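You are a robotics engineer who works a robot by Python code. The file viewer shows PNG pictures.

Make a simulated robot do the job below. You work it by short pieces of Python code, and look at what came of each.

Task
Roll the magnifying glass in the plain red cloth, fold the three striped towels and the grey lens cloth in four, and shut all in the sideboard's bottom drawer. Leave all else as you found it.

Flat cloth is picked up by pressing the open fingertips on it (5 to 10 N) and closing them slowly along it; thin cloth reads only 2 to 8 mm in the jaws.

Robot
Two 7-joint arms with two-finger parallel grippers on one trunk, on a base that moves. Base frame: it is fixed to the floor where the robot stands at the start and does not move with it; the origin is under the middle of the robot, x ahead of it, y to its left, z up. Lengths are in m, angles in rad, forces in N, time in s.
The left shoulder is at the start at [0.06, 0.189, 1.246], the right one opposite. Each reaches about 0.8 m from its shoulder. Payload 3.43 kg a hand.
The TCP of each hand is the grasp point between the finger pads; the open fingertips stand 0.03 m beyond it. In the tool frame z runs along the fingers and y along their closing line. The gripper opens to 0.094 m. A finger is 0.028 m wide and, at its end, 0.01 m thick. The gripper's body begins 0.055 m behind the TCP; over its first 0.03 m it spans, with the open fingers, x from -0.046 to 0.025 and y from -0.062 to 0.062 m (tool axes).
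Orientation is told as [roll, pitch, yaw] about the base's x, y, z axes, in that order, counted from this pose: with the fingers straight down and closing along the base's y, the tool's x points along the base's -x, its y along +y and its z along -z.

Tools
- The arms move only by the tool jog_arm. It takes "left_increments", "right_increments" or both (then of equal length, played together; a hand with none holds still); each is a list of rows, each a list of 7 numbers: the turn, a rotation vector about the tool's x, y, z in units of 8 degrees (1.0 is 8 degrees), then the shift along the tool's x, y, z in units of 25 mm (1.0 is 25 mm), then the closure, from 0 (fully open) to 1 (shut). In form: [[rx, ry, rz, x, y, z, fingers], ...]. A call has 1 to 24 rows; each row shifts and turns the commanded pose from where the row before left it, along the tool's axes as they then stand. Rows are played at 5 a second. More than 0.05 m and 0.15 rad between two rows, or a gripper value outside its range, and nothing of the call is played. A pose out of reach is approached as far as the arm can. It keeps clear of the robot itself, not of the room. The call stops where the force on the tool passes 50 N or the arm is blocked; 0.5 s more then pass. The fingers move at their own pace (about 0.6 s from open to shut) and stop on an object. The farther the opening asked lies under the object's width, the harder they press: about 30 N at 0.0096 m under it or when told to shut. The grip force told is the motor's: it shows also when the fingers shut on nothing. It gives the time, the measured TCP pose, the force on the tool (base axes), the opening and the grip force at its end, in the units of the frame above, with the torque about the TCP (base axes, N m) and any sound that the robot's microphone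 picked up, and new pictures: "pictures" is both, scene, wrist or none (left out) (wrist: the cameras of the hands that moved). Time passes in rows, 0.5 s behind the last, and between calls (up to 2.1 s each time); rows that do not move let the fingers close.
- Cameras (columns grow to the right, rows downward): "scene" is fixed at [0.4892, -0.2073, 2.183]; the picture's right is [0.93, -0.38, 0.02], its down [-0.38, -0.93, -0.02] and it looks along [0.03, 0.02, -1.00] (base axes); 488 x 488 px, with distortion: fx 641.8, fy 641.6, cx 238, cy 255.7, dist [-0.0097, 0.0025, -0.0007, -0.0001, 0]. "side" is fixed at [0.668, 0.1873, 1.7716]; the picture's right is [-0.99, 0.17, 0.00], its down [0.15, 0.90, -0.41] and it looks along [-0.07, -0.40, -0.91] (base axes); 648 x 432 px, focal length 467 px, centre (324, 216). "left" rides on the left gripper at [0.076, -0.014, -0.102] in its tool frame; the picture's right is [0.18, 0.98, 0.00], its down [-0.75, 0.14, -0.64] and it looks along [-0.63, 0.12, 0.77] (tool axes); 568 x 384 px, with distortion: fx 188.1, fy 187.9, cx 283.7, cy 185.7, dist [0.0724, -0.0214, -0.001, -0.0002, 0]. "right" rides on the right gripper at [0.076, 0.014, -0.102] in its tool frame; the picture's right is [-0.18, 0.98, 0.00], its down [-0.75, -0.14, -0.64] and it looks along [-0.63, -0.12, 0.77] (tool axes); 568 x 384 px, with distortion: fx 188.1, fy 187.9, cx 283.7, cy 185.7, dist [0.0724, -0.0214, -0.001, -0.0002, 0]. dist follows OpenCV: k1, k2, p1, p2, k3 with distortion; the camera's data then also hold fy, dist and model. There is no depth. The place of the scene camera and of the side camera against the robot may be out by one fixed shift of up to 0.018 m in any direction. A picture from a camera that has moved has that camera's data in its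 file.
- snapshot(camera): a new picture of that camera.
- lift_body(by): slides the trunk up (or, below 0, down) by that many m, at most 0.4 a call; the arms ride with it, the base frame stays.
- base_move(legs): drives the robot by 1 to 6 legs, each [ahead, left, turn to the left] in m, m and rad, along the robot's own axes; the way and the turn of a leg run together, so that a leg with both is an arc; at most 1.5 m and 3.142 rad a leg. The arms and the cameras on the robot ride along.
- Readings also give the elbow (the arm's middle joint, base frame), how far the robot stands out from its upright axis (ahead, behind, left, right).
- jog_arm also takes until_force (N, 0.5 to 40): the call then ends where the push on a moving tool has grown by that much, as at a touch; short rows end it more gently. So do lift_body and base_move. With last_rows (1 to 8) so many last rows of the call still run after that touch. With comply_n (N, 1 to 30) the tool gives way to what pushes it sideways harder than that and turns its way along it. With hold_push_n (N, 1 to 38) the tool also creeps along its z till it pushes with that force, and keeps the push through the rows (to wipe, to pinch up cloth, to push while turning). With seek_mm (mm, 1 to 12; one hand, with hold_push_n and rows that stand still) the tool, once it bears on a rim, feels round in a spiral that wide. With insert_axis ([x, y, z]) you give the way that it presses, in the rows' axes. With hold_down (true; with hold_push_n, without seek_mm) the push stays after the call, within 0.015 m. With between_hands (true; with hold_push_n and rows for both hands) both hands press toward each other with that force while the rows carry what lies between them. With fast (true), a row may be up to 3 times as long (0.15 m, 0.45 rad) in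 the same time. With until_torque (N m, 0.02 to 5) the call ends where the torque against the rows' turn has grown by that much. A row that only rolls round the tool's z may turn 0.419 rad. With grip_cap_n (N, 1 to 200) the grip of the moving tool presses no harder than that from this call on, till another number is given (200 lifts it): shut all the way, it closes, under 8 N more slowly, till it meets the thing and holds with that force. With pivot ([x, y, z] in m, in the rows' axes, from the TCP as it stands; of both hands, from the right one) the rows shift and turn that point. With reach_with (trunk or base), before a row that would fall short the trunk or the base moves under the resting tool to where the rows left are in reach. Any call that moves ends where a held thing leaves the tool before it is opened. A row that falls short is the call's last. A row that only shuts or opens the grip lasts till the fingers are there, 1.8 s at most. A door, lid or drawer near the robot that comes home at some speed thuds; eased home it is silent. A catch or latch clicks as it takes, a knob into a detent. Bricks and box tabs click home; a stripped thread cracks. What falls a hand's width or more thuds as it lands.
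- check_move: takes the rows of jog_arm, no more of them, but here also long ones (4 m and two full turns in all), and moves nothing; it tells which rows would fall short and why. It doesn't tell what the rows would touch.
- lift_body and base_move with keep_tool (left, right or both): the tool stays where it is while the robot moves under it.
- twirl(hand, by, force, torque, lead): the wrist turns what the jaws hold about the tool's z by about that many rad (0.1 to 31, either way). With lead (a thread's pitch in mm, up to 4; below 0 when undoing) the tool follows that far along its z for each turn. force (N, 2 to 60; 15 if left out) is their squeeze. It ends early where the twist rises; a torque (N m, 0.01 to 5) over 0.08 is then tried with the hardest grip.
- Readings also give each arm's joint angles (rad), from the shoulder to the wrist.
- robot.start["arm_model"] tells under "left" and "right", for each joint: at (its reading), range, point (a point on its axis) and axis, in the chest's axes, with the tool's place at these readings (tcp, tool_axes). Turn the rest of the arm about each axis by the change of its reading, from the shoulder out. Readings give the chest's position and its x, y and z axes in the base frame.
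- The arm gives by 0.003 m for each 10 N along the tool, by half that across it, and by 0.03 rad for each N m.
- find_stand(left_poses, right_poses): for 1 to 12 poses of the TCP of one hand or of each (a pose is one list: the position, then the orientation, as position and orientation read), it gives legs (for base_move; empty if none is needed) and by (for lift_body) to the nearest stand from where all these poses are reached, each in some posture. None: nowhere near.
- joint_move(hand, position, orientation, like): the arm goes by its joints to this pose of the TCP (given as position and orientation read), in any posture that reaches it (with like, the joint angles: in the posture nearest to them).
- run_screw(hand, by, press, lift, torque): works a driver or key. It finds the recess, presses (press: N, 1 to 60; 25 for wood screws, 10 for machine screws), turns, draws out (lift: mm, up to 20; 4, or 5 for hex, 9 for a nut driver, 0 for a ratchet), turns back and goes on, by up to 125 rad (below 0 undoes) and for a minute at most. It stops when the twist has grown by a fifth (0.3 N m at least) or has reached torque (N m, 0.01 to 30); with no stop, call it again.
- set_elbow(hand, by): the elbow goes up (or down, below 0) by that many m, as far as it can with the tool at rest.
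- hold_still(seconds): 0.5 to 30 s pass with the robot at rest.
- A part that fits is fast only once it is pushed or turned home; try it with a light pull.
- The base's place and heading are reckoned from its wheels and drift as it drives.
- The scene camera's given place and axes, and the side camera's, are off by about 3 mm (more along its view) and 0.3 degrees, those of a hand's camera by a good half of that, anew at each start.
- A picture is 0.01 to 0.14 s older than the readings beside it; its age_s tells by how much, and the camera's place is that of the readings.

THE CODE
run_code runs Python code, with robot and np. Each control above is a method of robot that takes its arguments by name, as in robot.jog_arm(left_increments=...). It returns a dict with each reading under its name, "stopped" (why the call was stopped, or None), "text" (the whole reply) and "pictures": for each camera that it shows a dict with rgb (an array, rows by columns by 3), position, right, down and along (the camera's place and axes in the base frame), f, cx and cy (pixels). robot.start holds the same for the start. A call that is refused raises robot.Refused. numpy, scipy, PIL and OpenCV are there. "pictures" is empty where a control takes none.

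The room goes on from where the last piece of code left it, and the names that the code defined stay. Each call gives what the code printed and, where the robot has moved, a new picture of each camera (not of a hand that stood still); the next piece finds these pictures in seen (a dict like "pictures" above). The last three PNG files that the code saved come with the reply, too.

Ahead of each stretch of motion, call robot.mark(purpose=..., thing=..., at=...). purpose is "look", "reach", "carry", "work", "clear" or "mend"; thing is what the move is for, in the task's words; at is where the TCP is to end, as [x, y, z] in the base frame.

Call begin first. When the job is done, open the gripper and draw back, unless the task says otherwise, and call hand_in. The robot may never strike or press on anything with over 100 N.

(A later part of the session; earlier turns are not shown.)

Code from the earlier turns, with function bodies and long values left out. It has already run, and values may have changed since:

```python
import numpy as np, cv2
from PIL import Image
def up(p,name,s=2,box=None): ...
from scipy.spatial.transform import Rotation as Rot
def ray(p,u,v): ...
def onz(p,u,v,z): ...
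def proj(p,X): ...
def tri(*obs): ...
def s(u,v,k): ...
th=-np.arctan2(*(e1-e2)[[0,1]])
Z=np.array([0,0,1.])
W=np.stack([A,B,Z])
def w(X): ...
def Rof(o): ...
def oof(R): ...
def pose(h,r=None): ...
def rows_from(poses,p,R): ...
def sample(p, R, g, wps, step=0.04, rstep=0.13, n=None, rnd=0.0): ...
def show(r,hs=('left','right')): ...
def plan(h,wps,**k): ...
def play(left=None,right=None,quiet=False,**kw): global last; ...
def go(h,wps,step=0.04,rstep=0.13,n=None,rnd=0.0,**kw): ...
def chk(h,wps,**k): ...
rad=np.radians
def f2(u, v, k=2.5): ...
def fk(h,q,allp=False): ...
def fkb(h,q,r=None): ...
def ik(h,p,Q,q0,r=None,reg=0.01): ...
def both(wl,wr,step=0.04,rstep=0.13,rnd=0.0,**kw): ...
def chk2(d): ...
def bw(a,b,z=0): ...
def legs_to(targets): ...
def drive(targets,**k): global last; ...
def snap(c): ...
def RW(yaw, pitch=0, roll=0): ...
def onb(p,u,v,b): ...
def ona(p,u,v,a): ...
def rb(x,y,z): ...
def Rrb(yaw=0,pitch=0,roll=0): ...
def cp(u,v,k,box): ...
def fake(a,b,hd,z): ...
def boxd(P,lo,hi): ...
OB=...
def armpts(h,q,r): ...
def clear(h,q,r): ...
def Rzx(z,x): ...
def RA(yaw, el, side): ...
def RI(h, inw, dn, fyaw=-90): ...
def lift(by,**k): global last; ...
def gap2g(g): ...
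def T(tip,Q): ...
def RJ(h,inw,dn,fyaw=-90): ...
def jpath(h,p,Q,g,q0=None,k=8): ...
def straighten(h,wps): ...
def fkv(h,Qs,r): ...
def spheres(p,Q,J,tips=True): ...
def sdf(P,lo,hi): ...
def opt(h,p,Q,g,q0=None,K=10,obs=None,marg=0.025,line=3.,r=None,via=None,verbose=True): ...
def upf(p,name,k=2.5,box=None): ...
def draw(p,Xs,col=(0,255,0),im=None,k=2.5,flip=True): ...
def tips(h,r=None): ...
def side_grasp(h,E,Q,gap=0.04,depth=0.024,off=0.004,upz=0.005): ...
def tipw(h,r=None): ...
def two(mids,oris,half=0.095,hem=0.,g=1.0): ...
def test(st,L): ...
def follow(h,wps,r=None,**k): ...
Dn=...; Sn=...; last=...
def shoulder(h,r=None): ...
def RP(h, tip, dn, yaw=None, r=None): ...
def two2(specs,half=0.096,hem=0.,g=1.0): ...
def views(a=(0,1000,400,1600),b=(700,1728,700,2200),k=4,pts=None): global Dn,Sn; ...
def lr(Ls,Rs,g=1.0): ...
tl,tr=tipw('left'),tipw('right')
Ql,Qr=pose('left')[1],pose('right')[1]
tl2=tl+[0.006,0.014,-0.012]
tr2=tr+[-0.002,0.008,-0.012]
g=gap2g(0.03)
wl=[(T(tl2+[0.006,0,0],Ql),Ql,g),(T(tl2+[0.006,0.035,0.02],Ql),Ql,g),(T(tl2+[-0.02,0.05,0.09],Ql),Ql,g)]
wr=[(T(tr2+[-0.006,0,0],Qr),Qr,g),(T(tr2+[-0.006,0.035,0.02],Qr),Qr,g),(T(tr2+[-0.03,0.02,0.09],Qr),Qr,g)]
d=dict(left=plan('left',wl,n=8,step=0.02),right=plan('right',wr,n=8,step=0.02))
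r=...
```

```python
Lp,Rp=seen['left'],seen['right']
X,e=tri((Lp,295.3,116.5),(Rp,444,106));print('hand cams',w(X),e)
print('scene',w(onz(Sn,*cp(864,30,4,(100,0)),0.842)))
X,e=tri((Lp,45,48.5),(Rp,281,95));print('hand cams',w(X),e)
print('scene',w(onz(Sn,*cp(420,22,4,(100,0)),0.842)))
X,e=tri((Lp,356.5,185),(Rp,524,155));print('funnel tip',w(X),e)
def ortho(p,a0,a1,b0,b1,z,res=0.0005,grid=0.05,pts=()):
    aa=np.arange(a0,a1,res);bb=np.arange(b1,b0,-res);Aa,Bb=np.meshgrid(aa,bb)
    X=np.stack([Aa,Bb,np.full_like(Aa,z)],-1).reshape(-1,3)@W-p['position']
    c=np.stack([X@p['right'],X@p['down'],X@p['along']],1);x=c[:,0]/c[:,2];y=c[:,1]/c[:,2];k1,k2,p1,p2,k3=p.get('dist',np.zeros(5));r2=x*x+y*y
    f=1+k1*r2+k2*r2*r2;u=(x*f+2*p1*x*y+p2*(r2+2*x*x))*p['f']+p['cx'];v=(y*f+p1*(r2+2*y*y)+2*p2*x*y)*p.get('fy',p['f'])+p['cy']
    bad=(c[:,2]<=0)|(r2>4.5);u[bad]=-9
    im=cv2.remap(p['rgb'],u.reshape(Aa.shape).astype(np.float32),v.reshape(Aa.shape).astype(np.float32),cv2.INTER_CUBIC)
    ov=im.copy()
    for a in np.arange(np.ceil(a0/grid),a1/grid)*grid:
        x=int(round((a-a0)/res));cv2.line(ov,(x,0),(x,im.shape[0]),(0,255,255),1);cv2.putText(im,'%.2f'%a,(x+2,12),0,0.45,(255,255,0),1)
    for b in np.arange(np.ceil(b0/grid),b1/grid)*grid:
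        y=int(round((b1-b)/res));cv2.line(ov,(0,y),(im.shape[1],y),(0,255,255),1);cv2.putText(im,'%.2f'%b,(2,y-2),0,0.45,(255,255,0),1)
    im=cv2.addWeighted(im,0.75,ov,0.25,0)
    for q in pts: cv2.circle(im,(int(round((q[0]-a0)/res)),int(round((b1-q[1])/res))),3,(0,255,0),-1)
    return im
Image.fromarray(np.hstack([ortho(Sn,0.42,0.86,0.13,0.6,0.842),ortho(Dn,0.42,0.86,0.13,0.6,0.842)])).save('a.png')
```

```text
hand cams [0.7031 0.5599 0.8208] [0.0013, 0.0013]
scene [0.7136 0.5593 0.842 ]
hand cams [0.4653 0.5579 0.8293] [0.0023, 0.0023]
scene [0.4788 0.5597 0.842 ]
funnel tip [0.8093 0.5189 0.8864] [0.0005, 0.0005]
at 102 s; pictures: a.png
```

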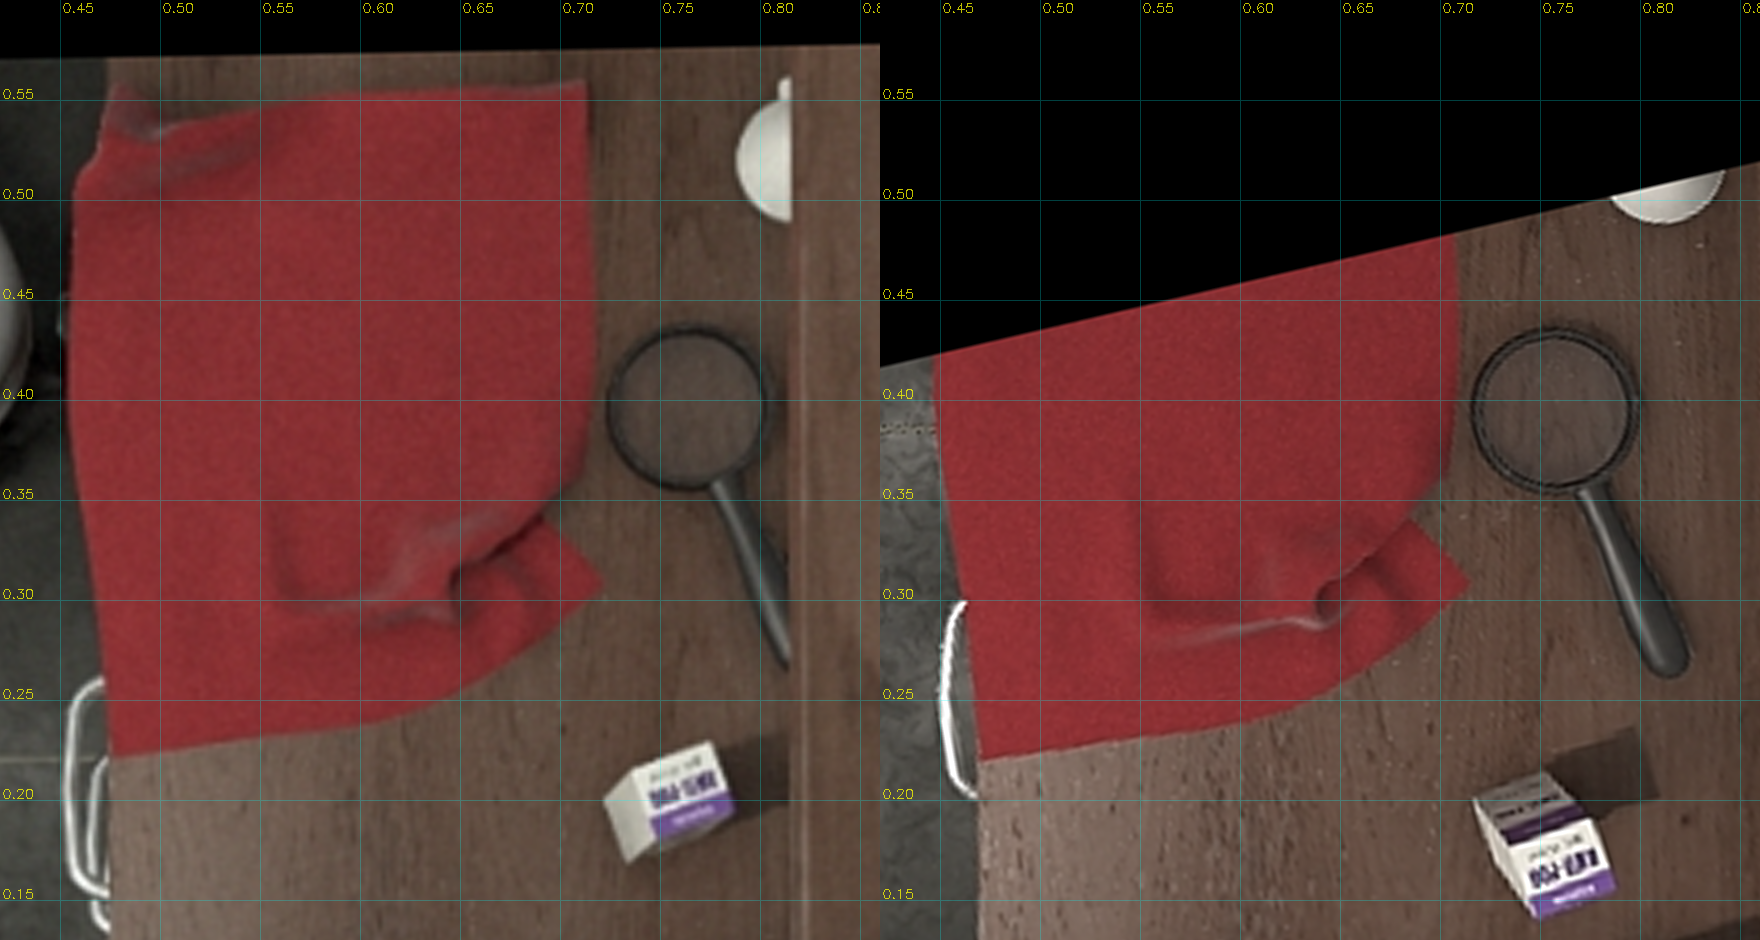

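```python
ZT=0.82
OB['sb']=([0.461,-0.462,0],[0.92,0.93,ZT]);OB['shelf']=([0.716,-0.09,1.23],[0.92,0.9,1.255]);OB['wall2']=([0.913,-2,0],[3,3,3])
for st in[(0.145,0.55,-55,1.31),(0.145,0.55,-55,1.25),(0.15,0.5,-45,1.25),(0.15,0.48,-50,1.31)]:
    r_=fake(*st)
    test(st,[('left',(0.688,0.308,0.82),RP('left',(0.688,0.308,0.82),65,r=r_)),('left',(0.692,0.245,0.82),RP('left',(0.692,0.245,0.82),65,-70,r=r_)),('left',(0.781,0.327,0.822),RW(-67)),('left',(0.781,0.327,0.88),RW(-67)),('left',(0.66,0.35,0.88),RW(-120)),('left',(0.555,0.375,0.825),RW(-180)),
      ('left',(0.66,0.24,0.82),RW(-90)),('left',(0.67,0.24,0.82),RW(0)),('right',(0.5,0.235,0.82),RW(0)),('right',(0.5,0.42,0.85),RW(0))])
```

```text
(0.145, 0.55, -55, 1.31)
   left (0.688, 0.308, 0.82) [ 0.25  1.32  0.35  1.38  0.   -0.35 -0.  ] 0.0 0.0 {'sb': 0.066}
   left (0.692, 0.245, 0.82) [ 0.16  1.41  0.25  1.22  0.   -0.18 -0.43] 0.0 0.0 {'sb': 0.066}
   left (0.781, 0.327, 0.822) [ 0.39  1.83 -0.11  0.59 -0.    0.84 -0.6 ] 0.0 0.0 {'shelf': 0.039, 'wall2': 0.063}
   left (0.781, 0.327, 0.88) [ 0.39  1.55 -0.04  0.88 -0.    0.75 -0.6 ] 0.0 0.0 {'shelf': -0.015, 'wall2': 0.063}
   left (0.66, 0.35, 0.88) [ 0.28  1.18  0.22  1.46 -0.    0.28 -1.41] 0.0 0.0 {'shelf': 0.036}
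   left (0.555, 0.375, 0.825) [ 0.14  1.2   0.37  1.63  0.01 -0.07 -2.34] 0.0 0.0 {}
   left (0.66, 0.24, 0.82) [ 0.11  1.61  0.02  0.93 -0.    0.59 -0.72] 0.0 0.0 {}
   left (0.67, 0.24, 0.82) [ 0.13  1.64 -0.01  0.88 -0.    0.62  0.84] 0.0 0.0 {'shelf': 0.077}
   right (0.5, 0.235, 0.82) [-0.64  1.71 -0.15  0.96  0.    0.62 -0.33] 0.0 0.0 {}
   right (0.5, 0.42, 0.85) [-1.01  1.51 -0.09  1.24  0.    0.48  0.05] 0.0 0.0 {}
(0.145, 0.55, -55, 1.25)
   left (0.688, 0.308, 0.82) [ 0.25  1.12  0.38  1.54  0.   -0.33 -0.  ] 0.0 0.0 {'sb': 0.066}
   left (0.692, 0.245, 0.82) [ 0.16  1.2   0.29  1.39  0.   -0.17 -0.43] 0.0 0.0 {'sb': 0.066}
   left (0.781, 0.327, 0.822) [ 0.39  1.53 -0.01  0.87 -0.    0.76 -0.6 ] 0.0 0.0 {'shelf': 0.024, 'wall2': 0.063}
   left (0.781, 0.327, 0.88) [ 0.39  1.35  0.01  1.02 -0.    0.77 -0.6 ] 0.0 0.0 {'shelf': -0.014, 'wall2': 0.063}
   left (0.66, 0.35, 0.88) [ 0.28  0.99  0.24  1.57 -0.    0.34 -1.42] 0.0 0.0 {'shelf': 0.04}
   left (0.555, 0.375, 0.825) [ 0.14  0.92  0.53  1.69 -0.46  0.   -1.86] 0.0 0.0 {}
   left (0.66, 0.24, 0.82) [ 0.11  1.35  0.17  1.04 -0.    0.59 -0.72] 0.0 0.0 {}
   left (0.67, 0.24, 0.82) [ 0.12  1.37  0.15  1.01 -0.    0.62  0.84] 0.0 0.0 {'shelf': 0.076}
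   right (0.5, 0.235, 0.82) [-0.64  1.5  -0.14  1.18  0.    0.6  -0.33] 0.0 0.0 {}
   right (0.5, 0.42, 0.85) [-1.01  1.34 -0.09  1.4   0.    0.5   0.05] 0.0 0.0 {}
(0.15, 0.5, -45, 1.25)
   left (0.688, 0.308, 0.82) [ 0.12  1.11  0.39  1.56  0.   -0.35 -0.  ] 0.0 0.0 {'sb': 0.066}
   left (0.692, 0.245, 0.82) [ 0.03  1.19  0.3   1.41  0.   -0.2  -0.47] 0.0 0.0 {'sb': 0.065}
   left (0.781, 0.327, 0.822) [ 0.26  1.52 -0.    0.88 -0.    0.74 -0.64] 0.0 0.0 {'shelf': 0.024, 'wall2': 0.063}
   left (0.781, 0.327, 0.88) [ 0.26  1.34  0.01  1.04 -0.    0.75 -0.64] 0.0 0.0 {'shelf': -0.013, 'wall2': 0.063}
   left (0.66, 0.35, 0.88) [ 0.16  0.98  0.24  1.59 -0.    0.33 -1.46] 0.0 0.0 {'shelf': 0.04}
   left (0.555, 0.375, 0.825) [ 0.03  0.86  0.63  1.64 -0.47  0.   -1.92] 0.0 0.0 {}
   left (0.66, 0.24, 0.82) [-0.03  1.29  0.25  1.03 -0.    0.57 -0.76] 0.0 0.0 {}
   left (0.67, 0.24, 0.82) [-0.01  1.32  0.23  1.   -0.    0.6   0.8 ] 0.0 0.0 {'shelf': 0.076}
   right (0.5, 0.235, 0.82) [-0.58  1.36 -0.06  1.46  0.    0.38 -0.21] 0.0 0.0 {}
   right (0.5, 0.42, 0.85) [-1.    1.28 -0.06  1.52  0.    0.41  0.21] 0.0 0.0 {}
(0.15, 0.48, -50, 1.31)
   left (0.688, 0.308, 0.82) [ 0.26  1.27  0.42  1.47  0.   -0.46 -0.  ] 0.0 0.0 {'sb': 0.066, 'shelf': 0.071}
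   left (0.692, 0.245, 0.82) [ 0.16  1.34  0.34  1.35  0.   -0.31 -0.51] 0.0 0.0 {'sb': 0.065}
   left (0.781, 0.327, 0.822) [ 0.4   1.64  0.01  0.85 -0.    0.64 -0.69] 0.0 0.0 {'shelf': 0.01, 'wall2': 0.063}
   left (0.781, 0.327, 0.88) [ 0.4   1.42  0.05  1.05 -0.    0.62 -0.69] 0.0 0.0 {'shelf': -0.026, 'wall2': 0.063}
   left (0.66, 0.35, 0.88) [ 0.31  1.11  0.29  1.56 -0.01  0.18 -1.52] 0.0 0.0 {'shelf': 0.031}
   left (0.555, 0.375, 0.825) [ 0.19  1.15  0.47  1.7   0.01 -0.18 -2.46] 0.0 0.0 {}
   left (0.66, 0.24, 0.82) [ 0.1   1.46  0.14  1.13 -0.    0.41 -0.8 ] 0.0 0.0 {'shelf': 0.066}
   left (0.67, 0.24, 0.82) [ 0.12  1.48  0.13  1.09 -0.    0.44  0.76] 0.0 0.0 {'shelf': 0.061}
   right (0.5, 0.235, 0.82) [-0.7   1.58 -0.09  1.22  0.    0.43 -0.18] 0.0 0.0 {}
   right (0.5, 0.42, 0.85) [-1.1   1.5  -0.09  1.29  0.    0.45  0.22] 0.0 0.0 {}
at 102 s; pictures: none, as the robot has not moved
```

```python
robot.mark(purpose='mend',thing='pleat in the red cloth',at=bw(0.68,0.31,0.85).tolist())
drive([(0.14,0.555,th+rad(-55))])
lift(-0.07)
tp=(0.686,0.309,0.852);Q=RP('left',tp,65)
wl=opt('left',T(tp,Q),Q,1.0,via=bw(0.67,0.39,0.92),obs=['shelf'])
d=dict(left=plan('left',wl,step=0.03))
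if chk2(d):
    r=play(**d,pictures='wrist');views()
```

```text
[[ 0.1211 -0.0594  0.0003]]
t 103.9 stopped None base [0.3425, 0.4567, -1.356] chest z 1.3099
  left W [0.6773 0.4516 0.9655] o [ 0.157 -0.136 -1.803] F [0.5, 0.5, 0.9] gap 0.03 gf 0.1
  right W [0.4682 0.4093 0.9655] o [ 0.159 -0.05  -1.669] F [-0.5, -0.1, 0.1] gap 0.0295 gf 0.1
base W [0.1389 0.5537] -0.9582509210009517
t 105.3 stopped None base [0.3425, 0.4568, -1.356] chest z 1.2401
  left W [0.6769 0.4534 0.8961] o [ 0.157 -0.138 -1.803] F [0.5, 0.7, 0.9] gap 0.03 gf 0.0
  right W [0.4675 0.4109 0.8962] o [ 0.161 -0.054 -1.667] F [-0.4, 0.0, 0.0] gap 0.0295 gf 0.0
left end [ 0.25  0.99  0.36  1.65  0.01 -0.29 -0.01] err 0.0 off line 0.007 clear {'sb': 0.036, 'shelf': 0.047}
6 every row is in reach
t 107.0 stopped None base [0.3425, 0.4568, -1.356] chest z 1.2402
  left W [0.6763 0.3172 0.8787] o [ 0.    -0.434 -1.105] F [0.6, 0.8, 0.7] gap 0.0 gf 23.6
at 107 s; pictures: scene, right, left, side, a.png, b.png
```

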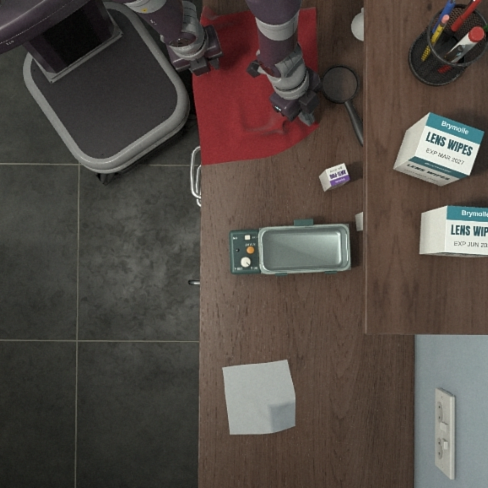

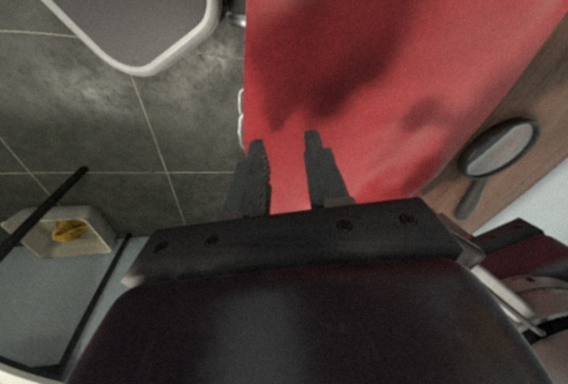

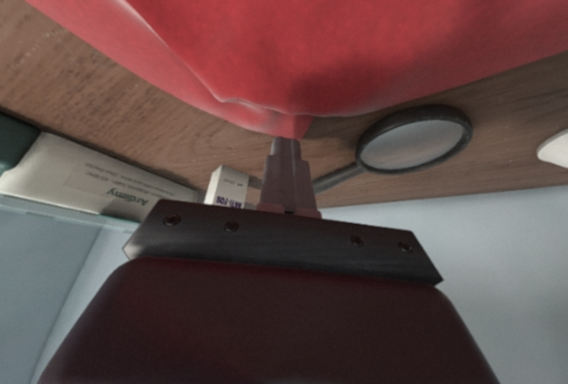

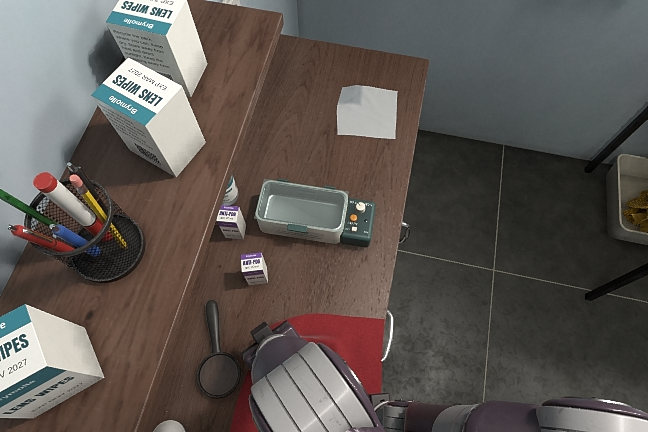

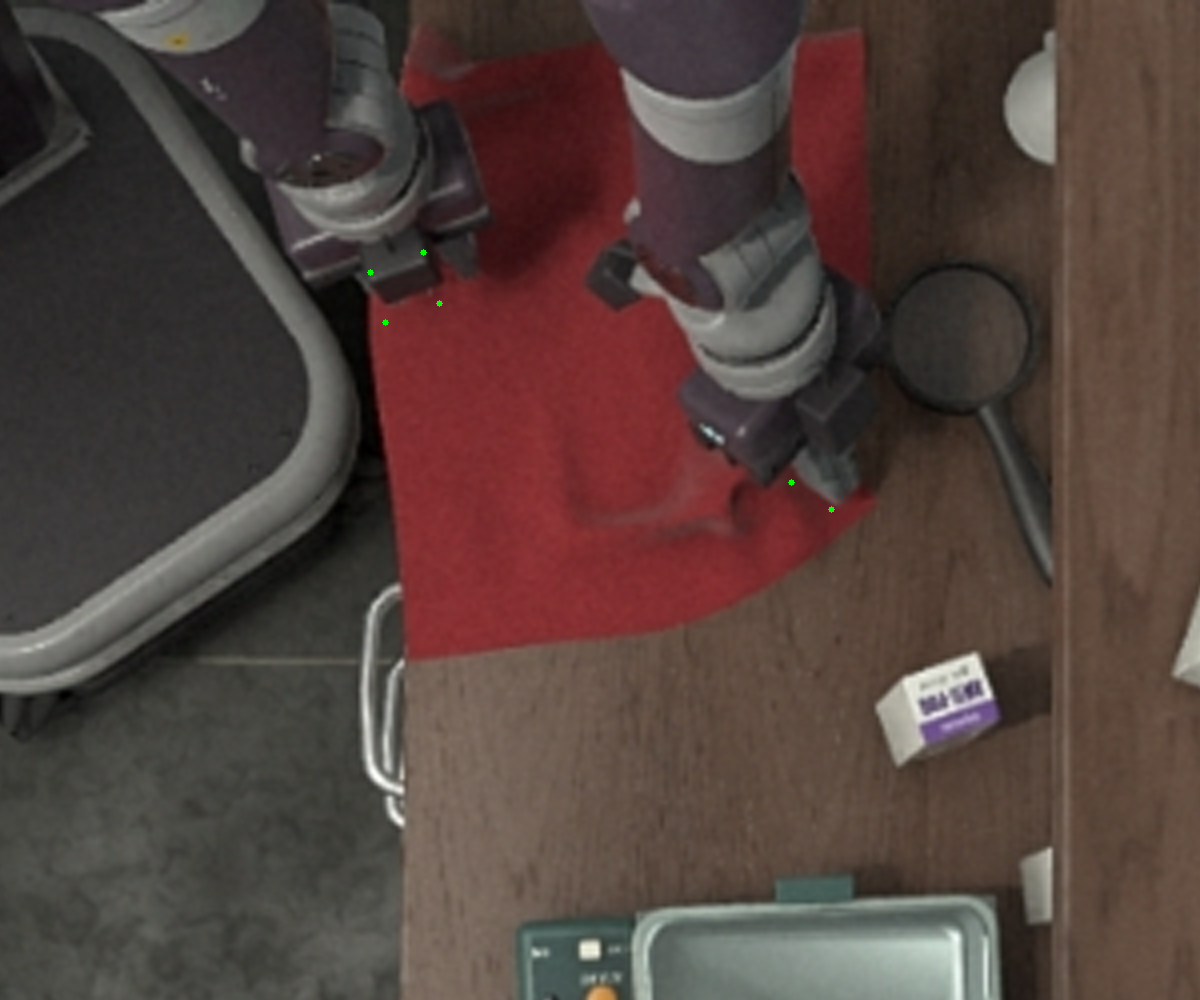

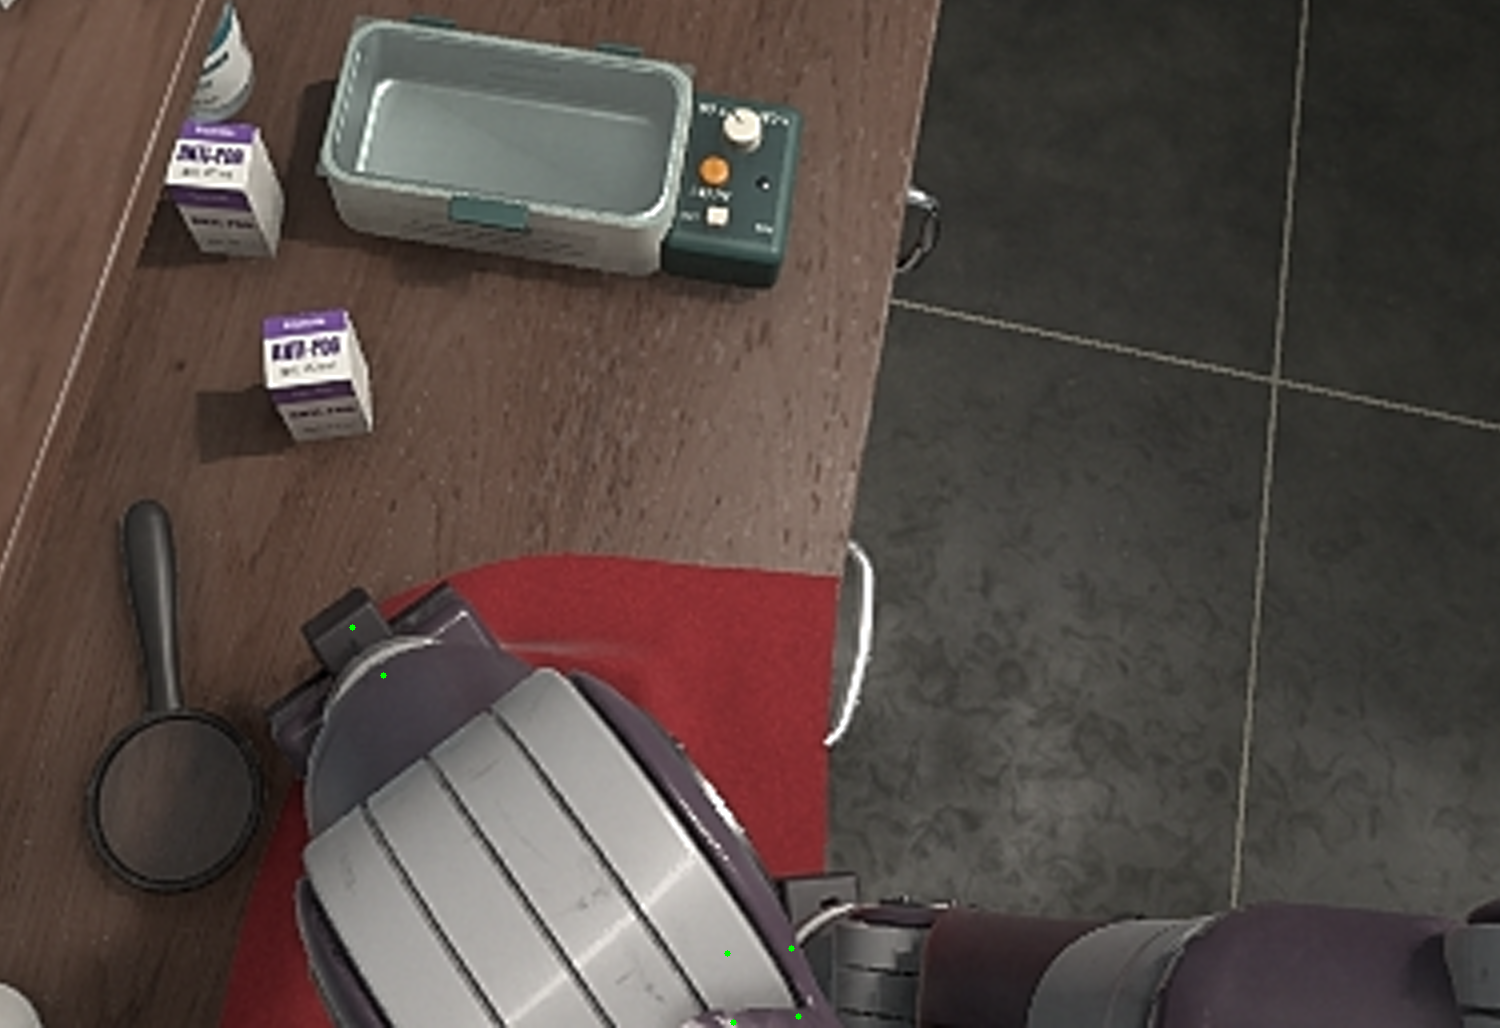

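```python
OFF={'scene':np.array([0.012,0.002,0.018]),'side':np.array([0.005,0.001,0.018])}
def cal(p,c):
    q=dict(p);q['position']=np.array(p['position'])-W.T@OFF[c];return q
def views(a=(0,1000,400,1600),b=(700,1728,700,2200),k=4,pts=None):
    global Sn,Dn
    Sn,Dn=cal(snap('scene'),'scene'),cal(snap('side'),'side');pts=tips('left')+tips('right') if pts is None else pts
    Image.fromarray(draw(Sn,pts,k=k,flip=False)[a[0]:a[1],a[2]:a[3]]).save('a.png')
    Image.fromarray(draw(Dn,pts,k=k,flip=False)[b[0]:b[1],b[2]:b[3]]).save('b.png')
def top(a0,a1,b0,b1,z=ZT+0.004,res=0.0005,pts=(),name='a.png'):
    global Sn,Dn
    Sn,Dn=cal(snap('scene'),'scene'),cal(snap('side'),'side')
    Image.fromarray(np.hstack([ortho(Sn,a0,a1,b0,b1,z,res,pts=pts),ortho(Dn,a0,a1,b0,b1,z,res,pts=pts)])).save(name)
r=go('left',[(T((0.697,0.299,0.838),Q),Q,1),(T((0.697,0.299,0.815),Q),Q,1)],step=0.004,until_force=3)
print(tipw('left'),[w(x)[2] for x in tips('left')]);print(r['text'])
```

```text
t 109.5 stopped stopped in row 10 (left hand): the force on the tool changed by as much as was asked; the commanded pose now lies on the row's line, as far along as the tool got base [0.3425, 0.4568, -1.356] chest z 1.24
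  left W [0.6876 0.3068 0.8523] o [ 0.    -0.436 -1.107] F [0.9, -0.2, 2.7] gap 0.0 gf 23.3
[0.6973 0.2986 0.8251] [np.float64(0.83101899349174), np.float64(0.83101899349174), np.float64(0.8191941157962667), np.float64(0.8191941157962667)]
time: 109.5
left_position: [0.7528, 0.0165, 0.8523]
left_orientation: [0.0, -0.436, -1.107]
left_force: [0.9, -0.2, 2.7]
left_wrist_torque: [0.1, 0.12, 0.01]
left_finger_gap: 0.0
left_gripper_force: 23.3
left_joint angles: [0.255, 1.1, 0.328, 1.55, -0.003, -0.274, 0.0]
left_elbow: [0.6758, 0.1659, 1.301]
right_position: [0.5907, 0.1972, 0.8953]
right_orientation: [0.159, -0.052, -1.667]
right_force: [-0.3, 0.0, 0.0]
right_wrist_torque: [0.0, -0.04, 0.0]
right_finger_gap: 0.0295
right_gripper_force: 0.1
right_joint angles: [-1.0, 1.117, 0.007, 1.723, -0.08, 0.126, 1.384]
right_elbow: [0.4519, 0.2522, 1.3469]
left joints allow a turn about the tool's z of: [2.967, -2.967]
trunk travel left (down, up): [-0.813, 0.177]
robot x, y, heading: [0.3425, 0.4568, -1.356]
stands out: [0.54, 0.26, 0.36, 0.28]
chest position: [0.3447, 0.4534, 1.24]
chest axes: [[0.2114, -0.9774, -0.0019], [0.9774, 0.2114, -0.0017], [0.002, -0.0015, 1.0]]
stopped in row 10 (left hand): the force on the tool changed by as much as was asked; the commanded pose now lies on the row's line, as far along as the tool got
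at 110 s; pictures: scene, left, side
```

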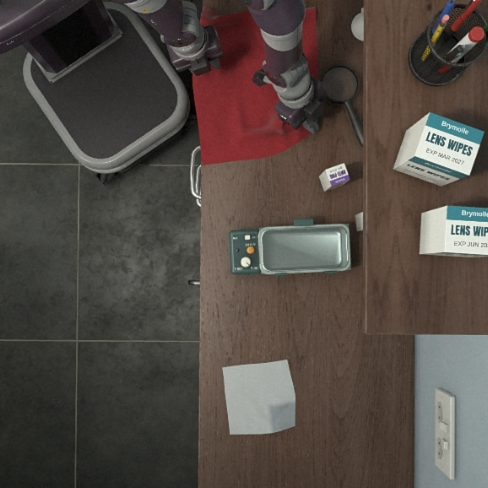

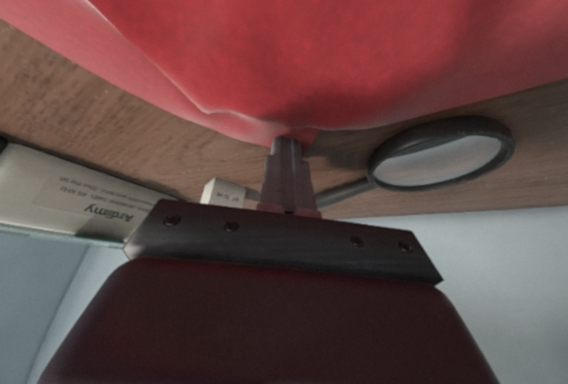

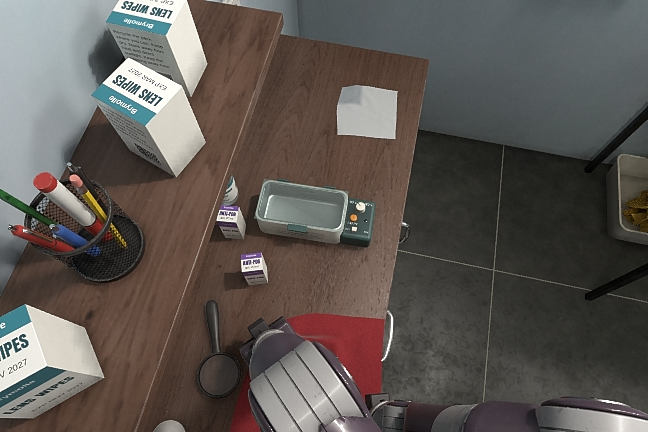

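```python
p,Q=pose('left');c=p+Q@[0.014,0,0.03];print(w(c))
Q2=Rot.from_euler('z',rad(-15)).as_matrix()@Q
c2=c+bw(0.005,-0.06,-0.0006)
p2=c2-Q2@[0.014,0,0.03]
wl=[(p-Z*0.0006,Q,1),(p2,Q2,1)]
r=go('left',wl,step=0.008)
top(0.42,0.86,0.13,0.6)
```

```text
[0.6876 0.3068 0.8192]
t 111.7 stopped None base [0.3425, 0.4568, -1.356] chest z 1.24
  left W [0.6925 0.2475 0.8523] o [ 0.004 -0.435 -1.367] F [0.7, 1.3, 2.0] gap 0.0 gf 23.5
at 112 s; pictures: scene, left, side, a.png
```

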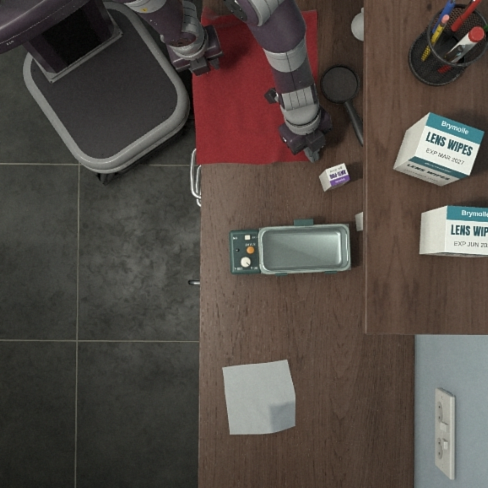

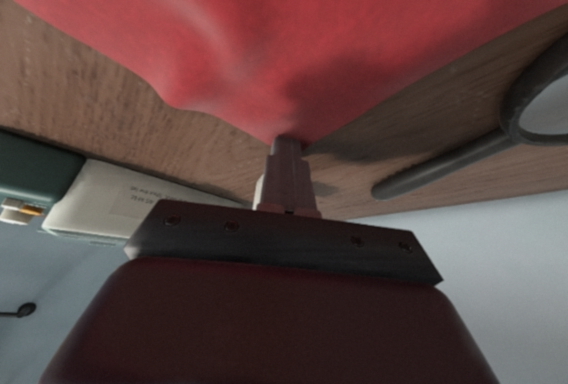

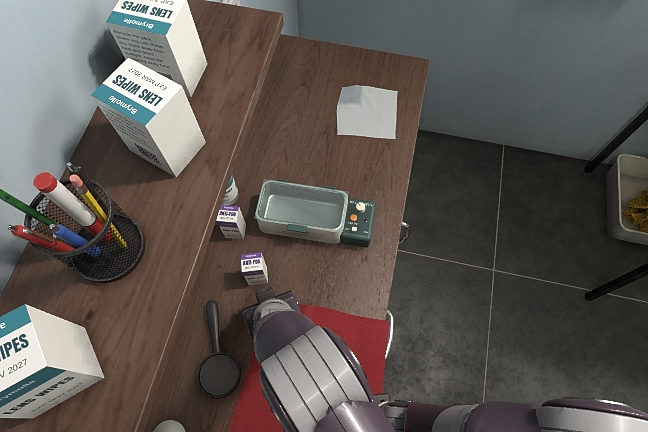

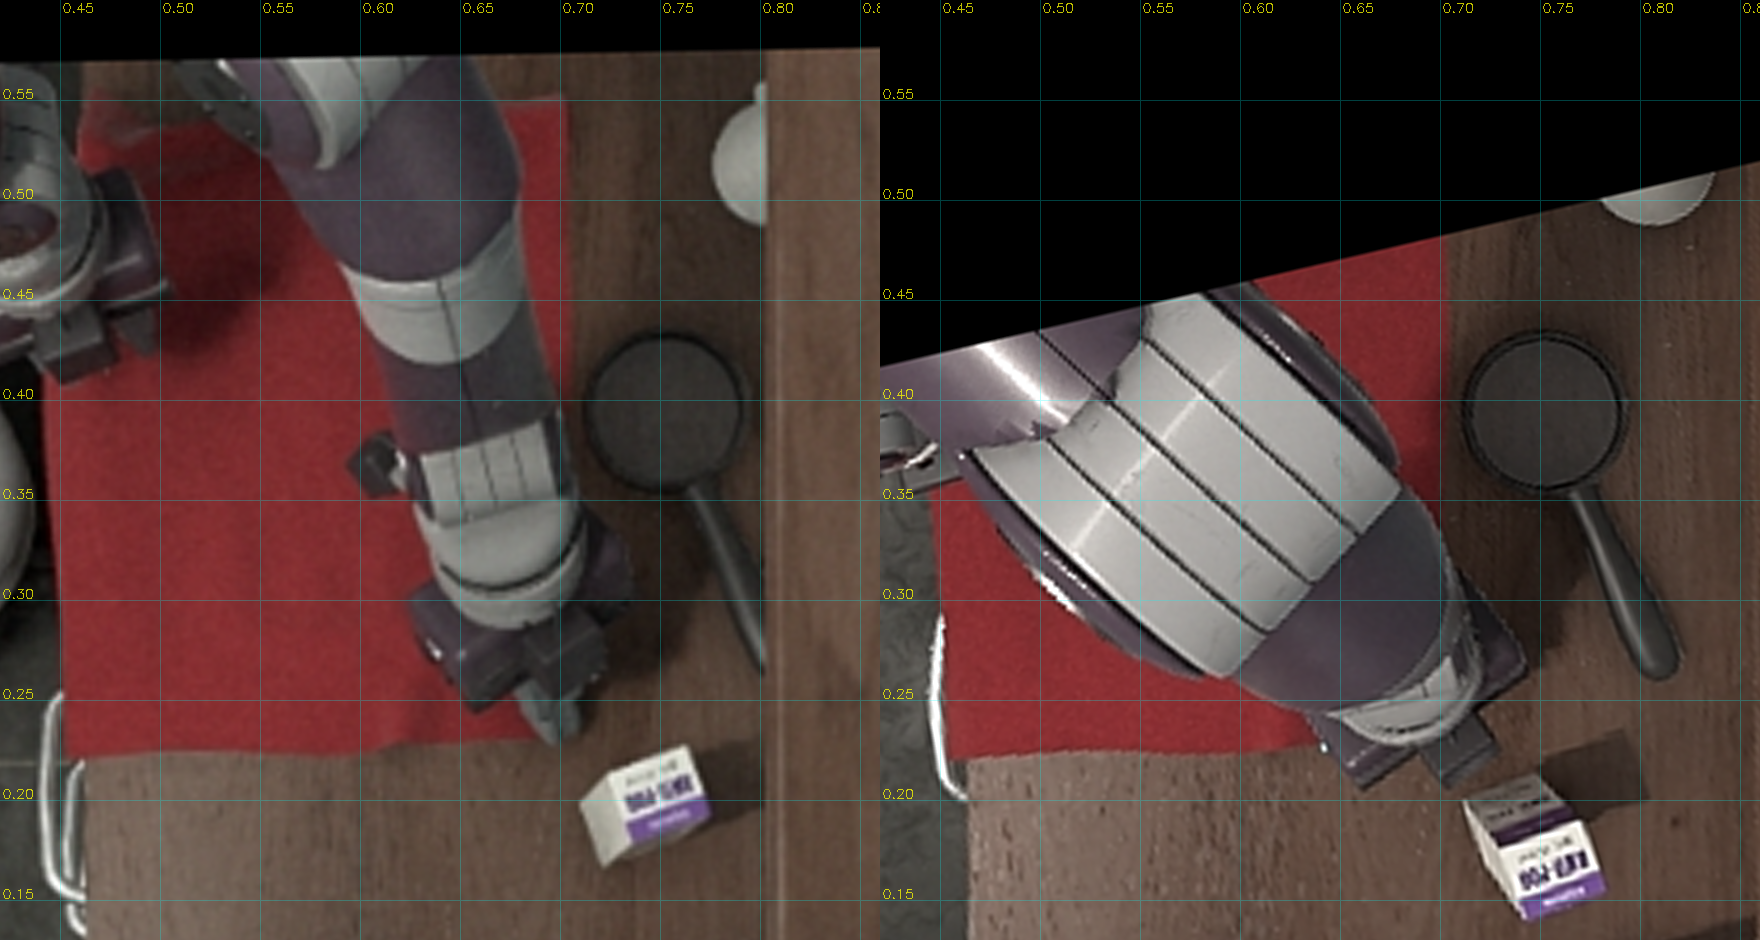

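```python
QM=RW(-65.7,-15)
gp=np.array([0.7835,0.321,0.828]) # handle axis at the grip
tipM=gp+np.array([0.0005,-0.001,-0.005])
p,Q=pose('left')
pre=T(tipM+[-0.004,0.008,0.03],QM)
wl=[(p+bw(-0.002,0.008,0.025),Q,0.85),(pre,QM,gap2g(0.048))]
follow('left',wl+[(T(tipM,QM),QM,0.5)],step=0.02)
QRf=RW(0)
wr=opt('right',T((0.49,0.21,0.875),QRf),QRf,gap2g(0.04),via=bw(0.47,0.31,0.92),obs=['sb'])
d=both(wl,wr,step=0.025,rnd=0.012)
if chk2(d):
    robot.mark(purpose='reach',thing='magnifying glass',at=T(tipM,QM).tolist())
    r=play(**d,pictures='wrist')
    Image.fromarray(draw(r['pictures']['left'],[bw(*gp),bw(0.751,0.394,0.826),bw(0.811,0.261,0.828)]+tips('left'),k=3,flip=False)[:800]).save('a.png')
```

```text
left end [ 0.45  1.51 -0.24  1.33 -2.7  -0.36  2.1 ] max step 0.53 {'shelf': 0.0}
right end [-0.58  1.32 -0.13  1.3   0.    0.64 -0.38] err 0.0 off line 0.006 clear {'sb': 0.041}
10 every row is in reach
t 114.2 stopped None base [0.3425, 0.4568, -1.356] chest z 1.24
  left W [0.7774 0.3346 0.8815] o [-0.002 -0.265 -1.545] F [0.1, 0.4, 0.9] gap 0.048 gf 0.0
  right W [0.4897 0.2101 0.9052] o [-0.004  0.002 -0.396] F [-0.1, -0.1, 0.1] gap 0.0384 gf 0.0
at 114 s; pictures: scene, right, left, side, a.png
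```

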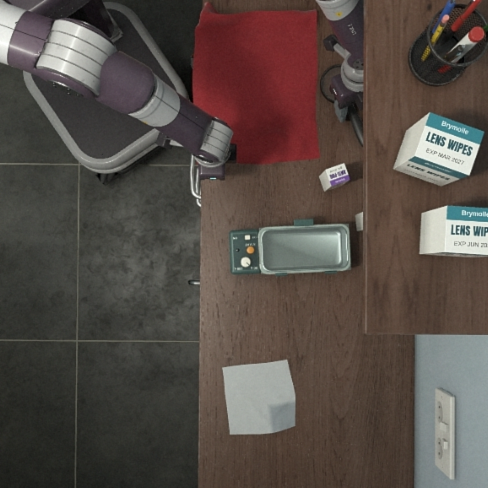

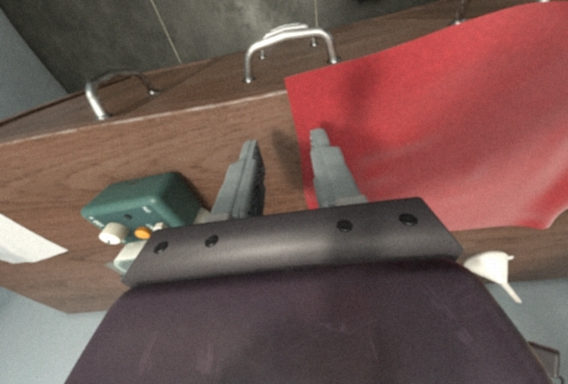

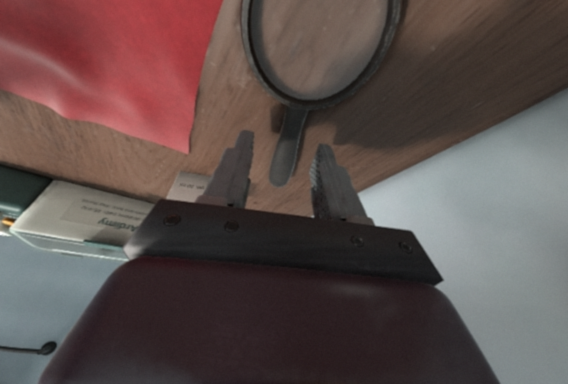

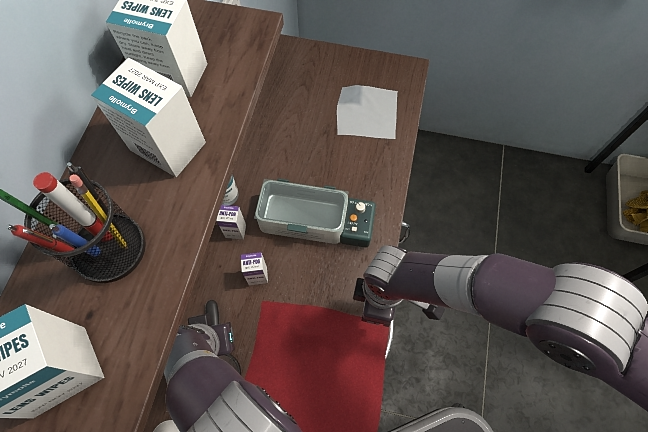

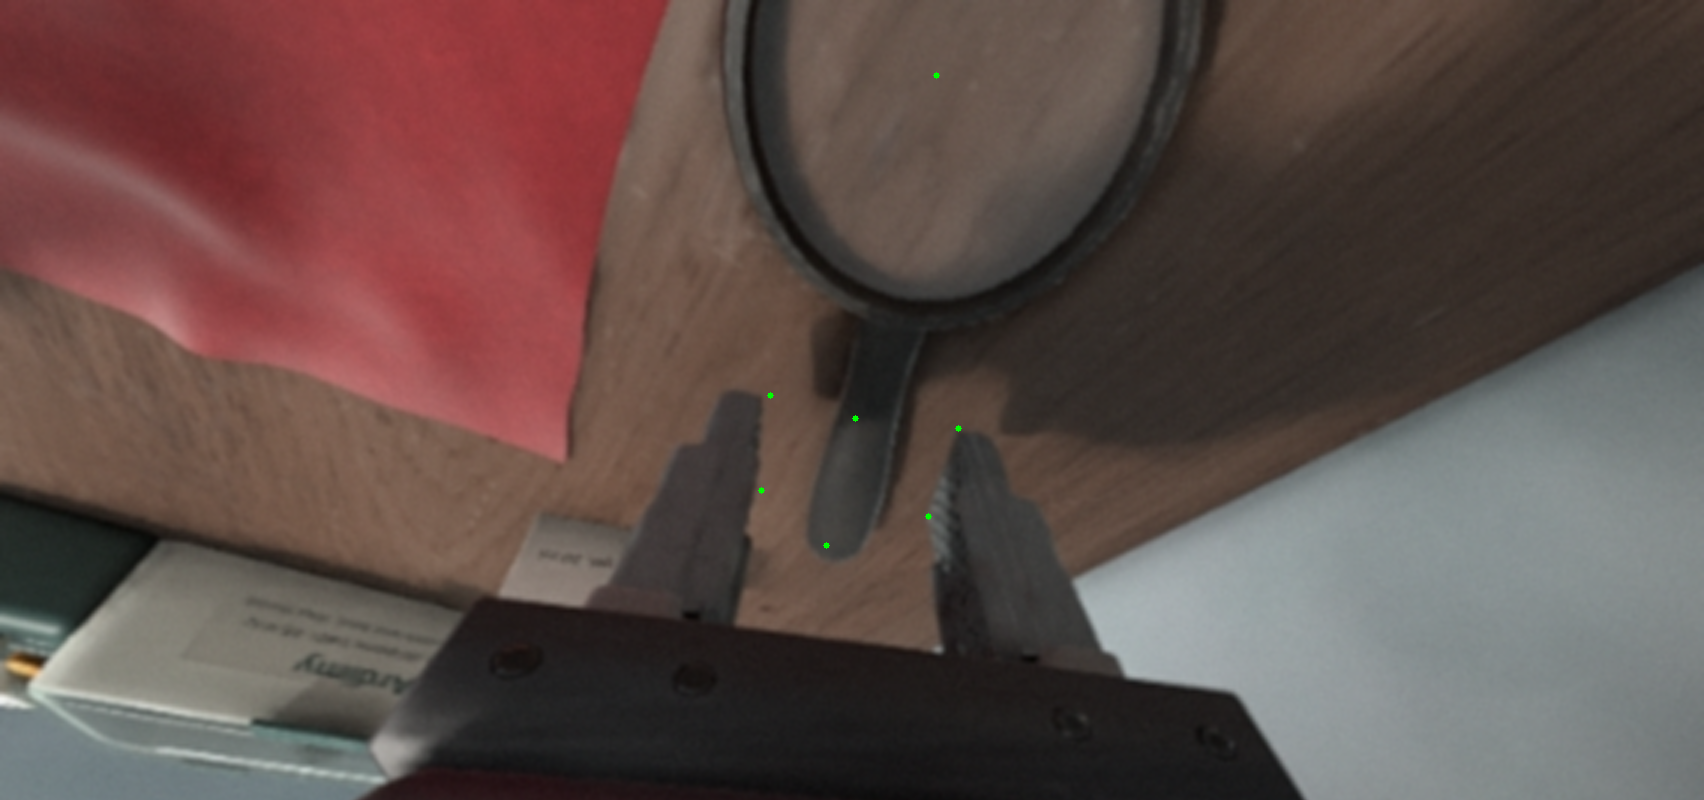

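```python
print(last['left_joint angles'],clear('left',np.array(last['left_joint angles']),last))
tipM=gp+np.array([0.0005,-0.001,-0.006])+0.003*w(QM[:,1])
g=gap2g(0.048)
r=go('left',[(T(tipM,QM),QM,g)],step=0.008,until_force=4)
print([w(x)[2].round(4) for x in tips('left')])
r=play(left=[[0,0,0,0,0,0,0.7],[0,0,0,0,0,0,0.85],[0,0,0,0,0,0,1.0]],pictures='wrist')
print(last['left_joint angles'],clear('left',np.array(last['left_joint angles']),last))
```

```text
[0.469, 1.398, -0.234, 1.452, -2.653, -0.349, 2.039] {'sb': 0.114, 'shelf': -0.005, 'wall': 1.147, 'wall2': 0.075, 'tab': 1.059, 'rail': 1.031}
t 115.8 stopped None base [0.3425, 0.4568, -1.356] chest z 1.2401
  left W [0.7832 0.3277 0.8509] o [-0.003 -0.264 -1.545] F [0.5, 0.6, 0.6] gap 0.048 gf 0.1
[np.float64(0.8257), np.float64(0.8255), np.float64(0.8184), np.float64(0.8182)]
t 117.2 stopped None base [0.3425, 0.4568, -1.356] chest z 1.2401
  left W [0.7833 0.3281 0.8509] o [ 0.004 -0.263 -1.55 ] F [0.1, 1.1, 1.6] gap 0.0204 gf 29.7
[0.463, 1.501, -0.227, 1.326, -2.681, -0.36, 2.07] {'sb': 0.083, 'shelf': 0.012, 'wall': 1.141, 'wall2': 0.069, 'tab': 1.059, 'rail': 1.025}
at 117 s; pictures: scene, left, side
```

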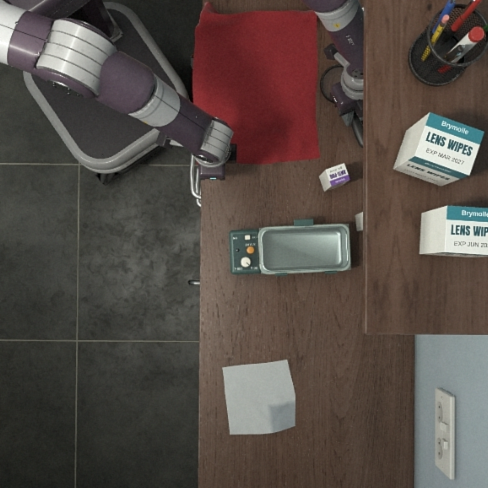

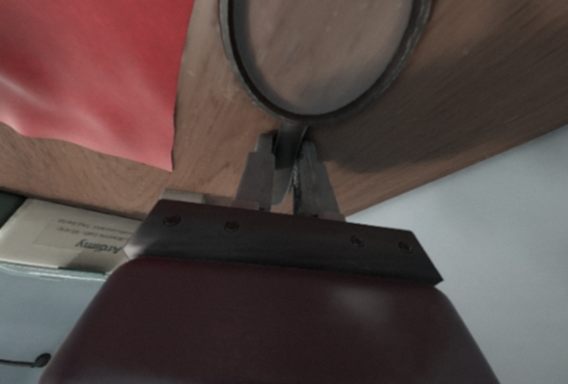

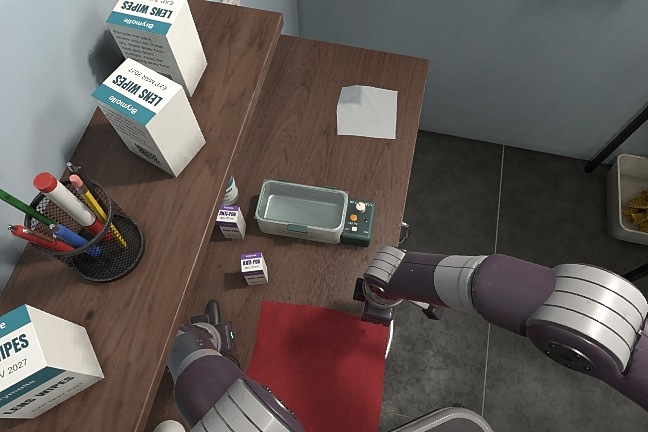

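```python
p,Q=pose('left');g0=bw(*gp)+0.003*QM[:,1];rel=Q.T@(g0-p)
def mag(a,b,dz,ang):
    Q_=Rot.from_euler('z',rad(ang)).as_matrix()@Q;return (bw(a,b,0.828+dz)-Q_@rel,Q_,1.0)
wl=[mag(0.778,0.325,0.012,0),mag(0.73,0.34,0.03,-20),mag(0.63,0.36,0.04,-72),mag(0.5475,0.365,0.025,-114.3)]
follow('left',wl,step=0.02,rnd=0.01)
d=dict(left=plan('left',wl,step=0.02,rstep=0.11,rnd=0.01))
if chk2(d):
    robot.mark(purpose='carry',thing='magnifying glass',at=mag(0.5475,0.365,0.003,-114.3)[0].tolist())
    r=play(**d,pictures='wrist');print(r['left_joint angles']);top(0.42,0.86,0.13,0.6,z=0.85)
```

```text
left end [ 0.23  1.16 -0.03  1.89 -2.62 -0.36  0.21] max step 0.23 {'shelf': 0.004}
19 every row is in reach
t 121.4 stopped None base [0.3425, 0.4568, -1.356] chest z 1.2401
  left W [0.5538 0.365  0.8762] o [ 0.    -0.269  2.737] F [-0.1, 0.0, -0.4] gap 0.0204 gf 29.4
[0.236, 1.134, 0.021, 1.864, -2.635, -0.367, 0.222]
at 122 s; pictures: scene, left, side, a.png
```

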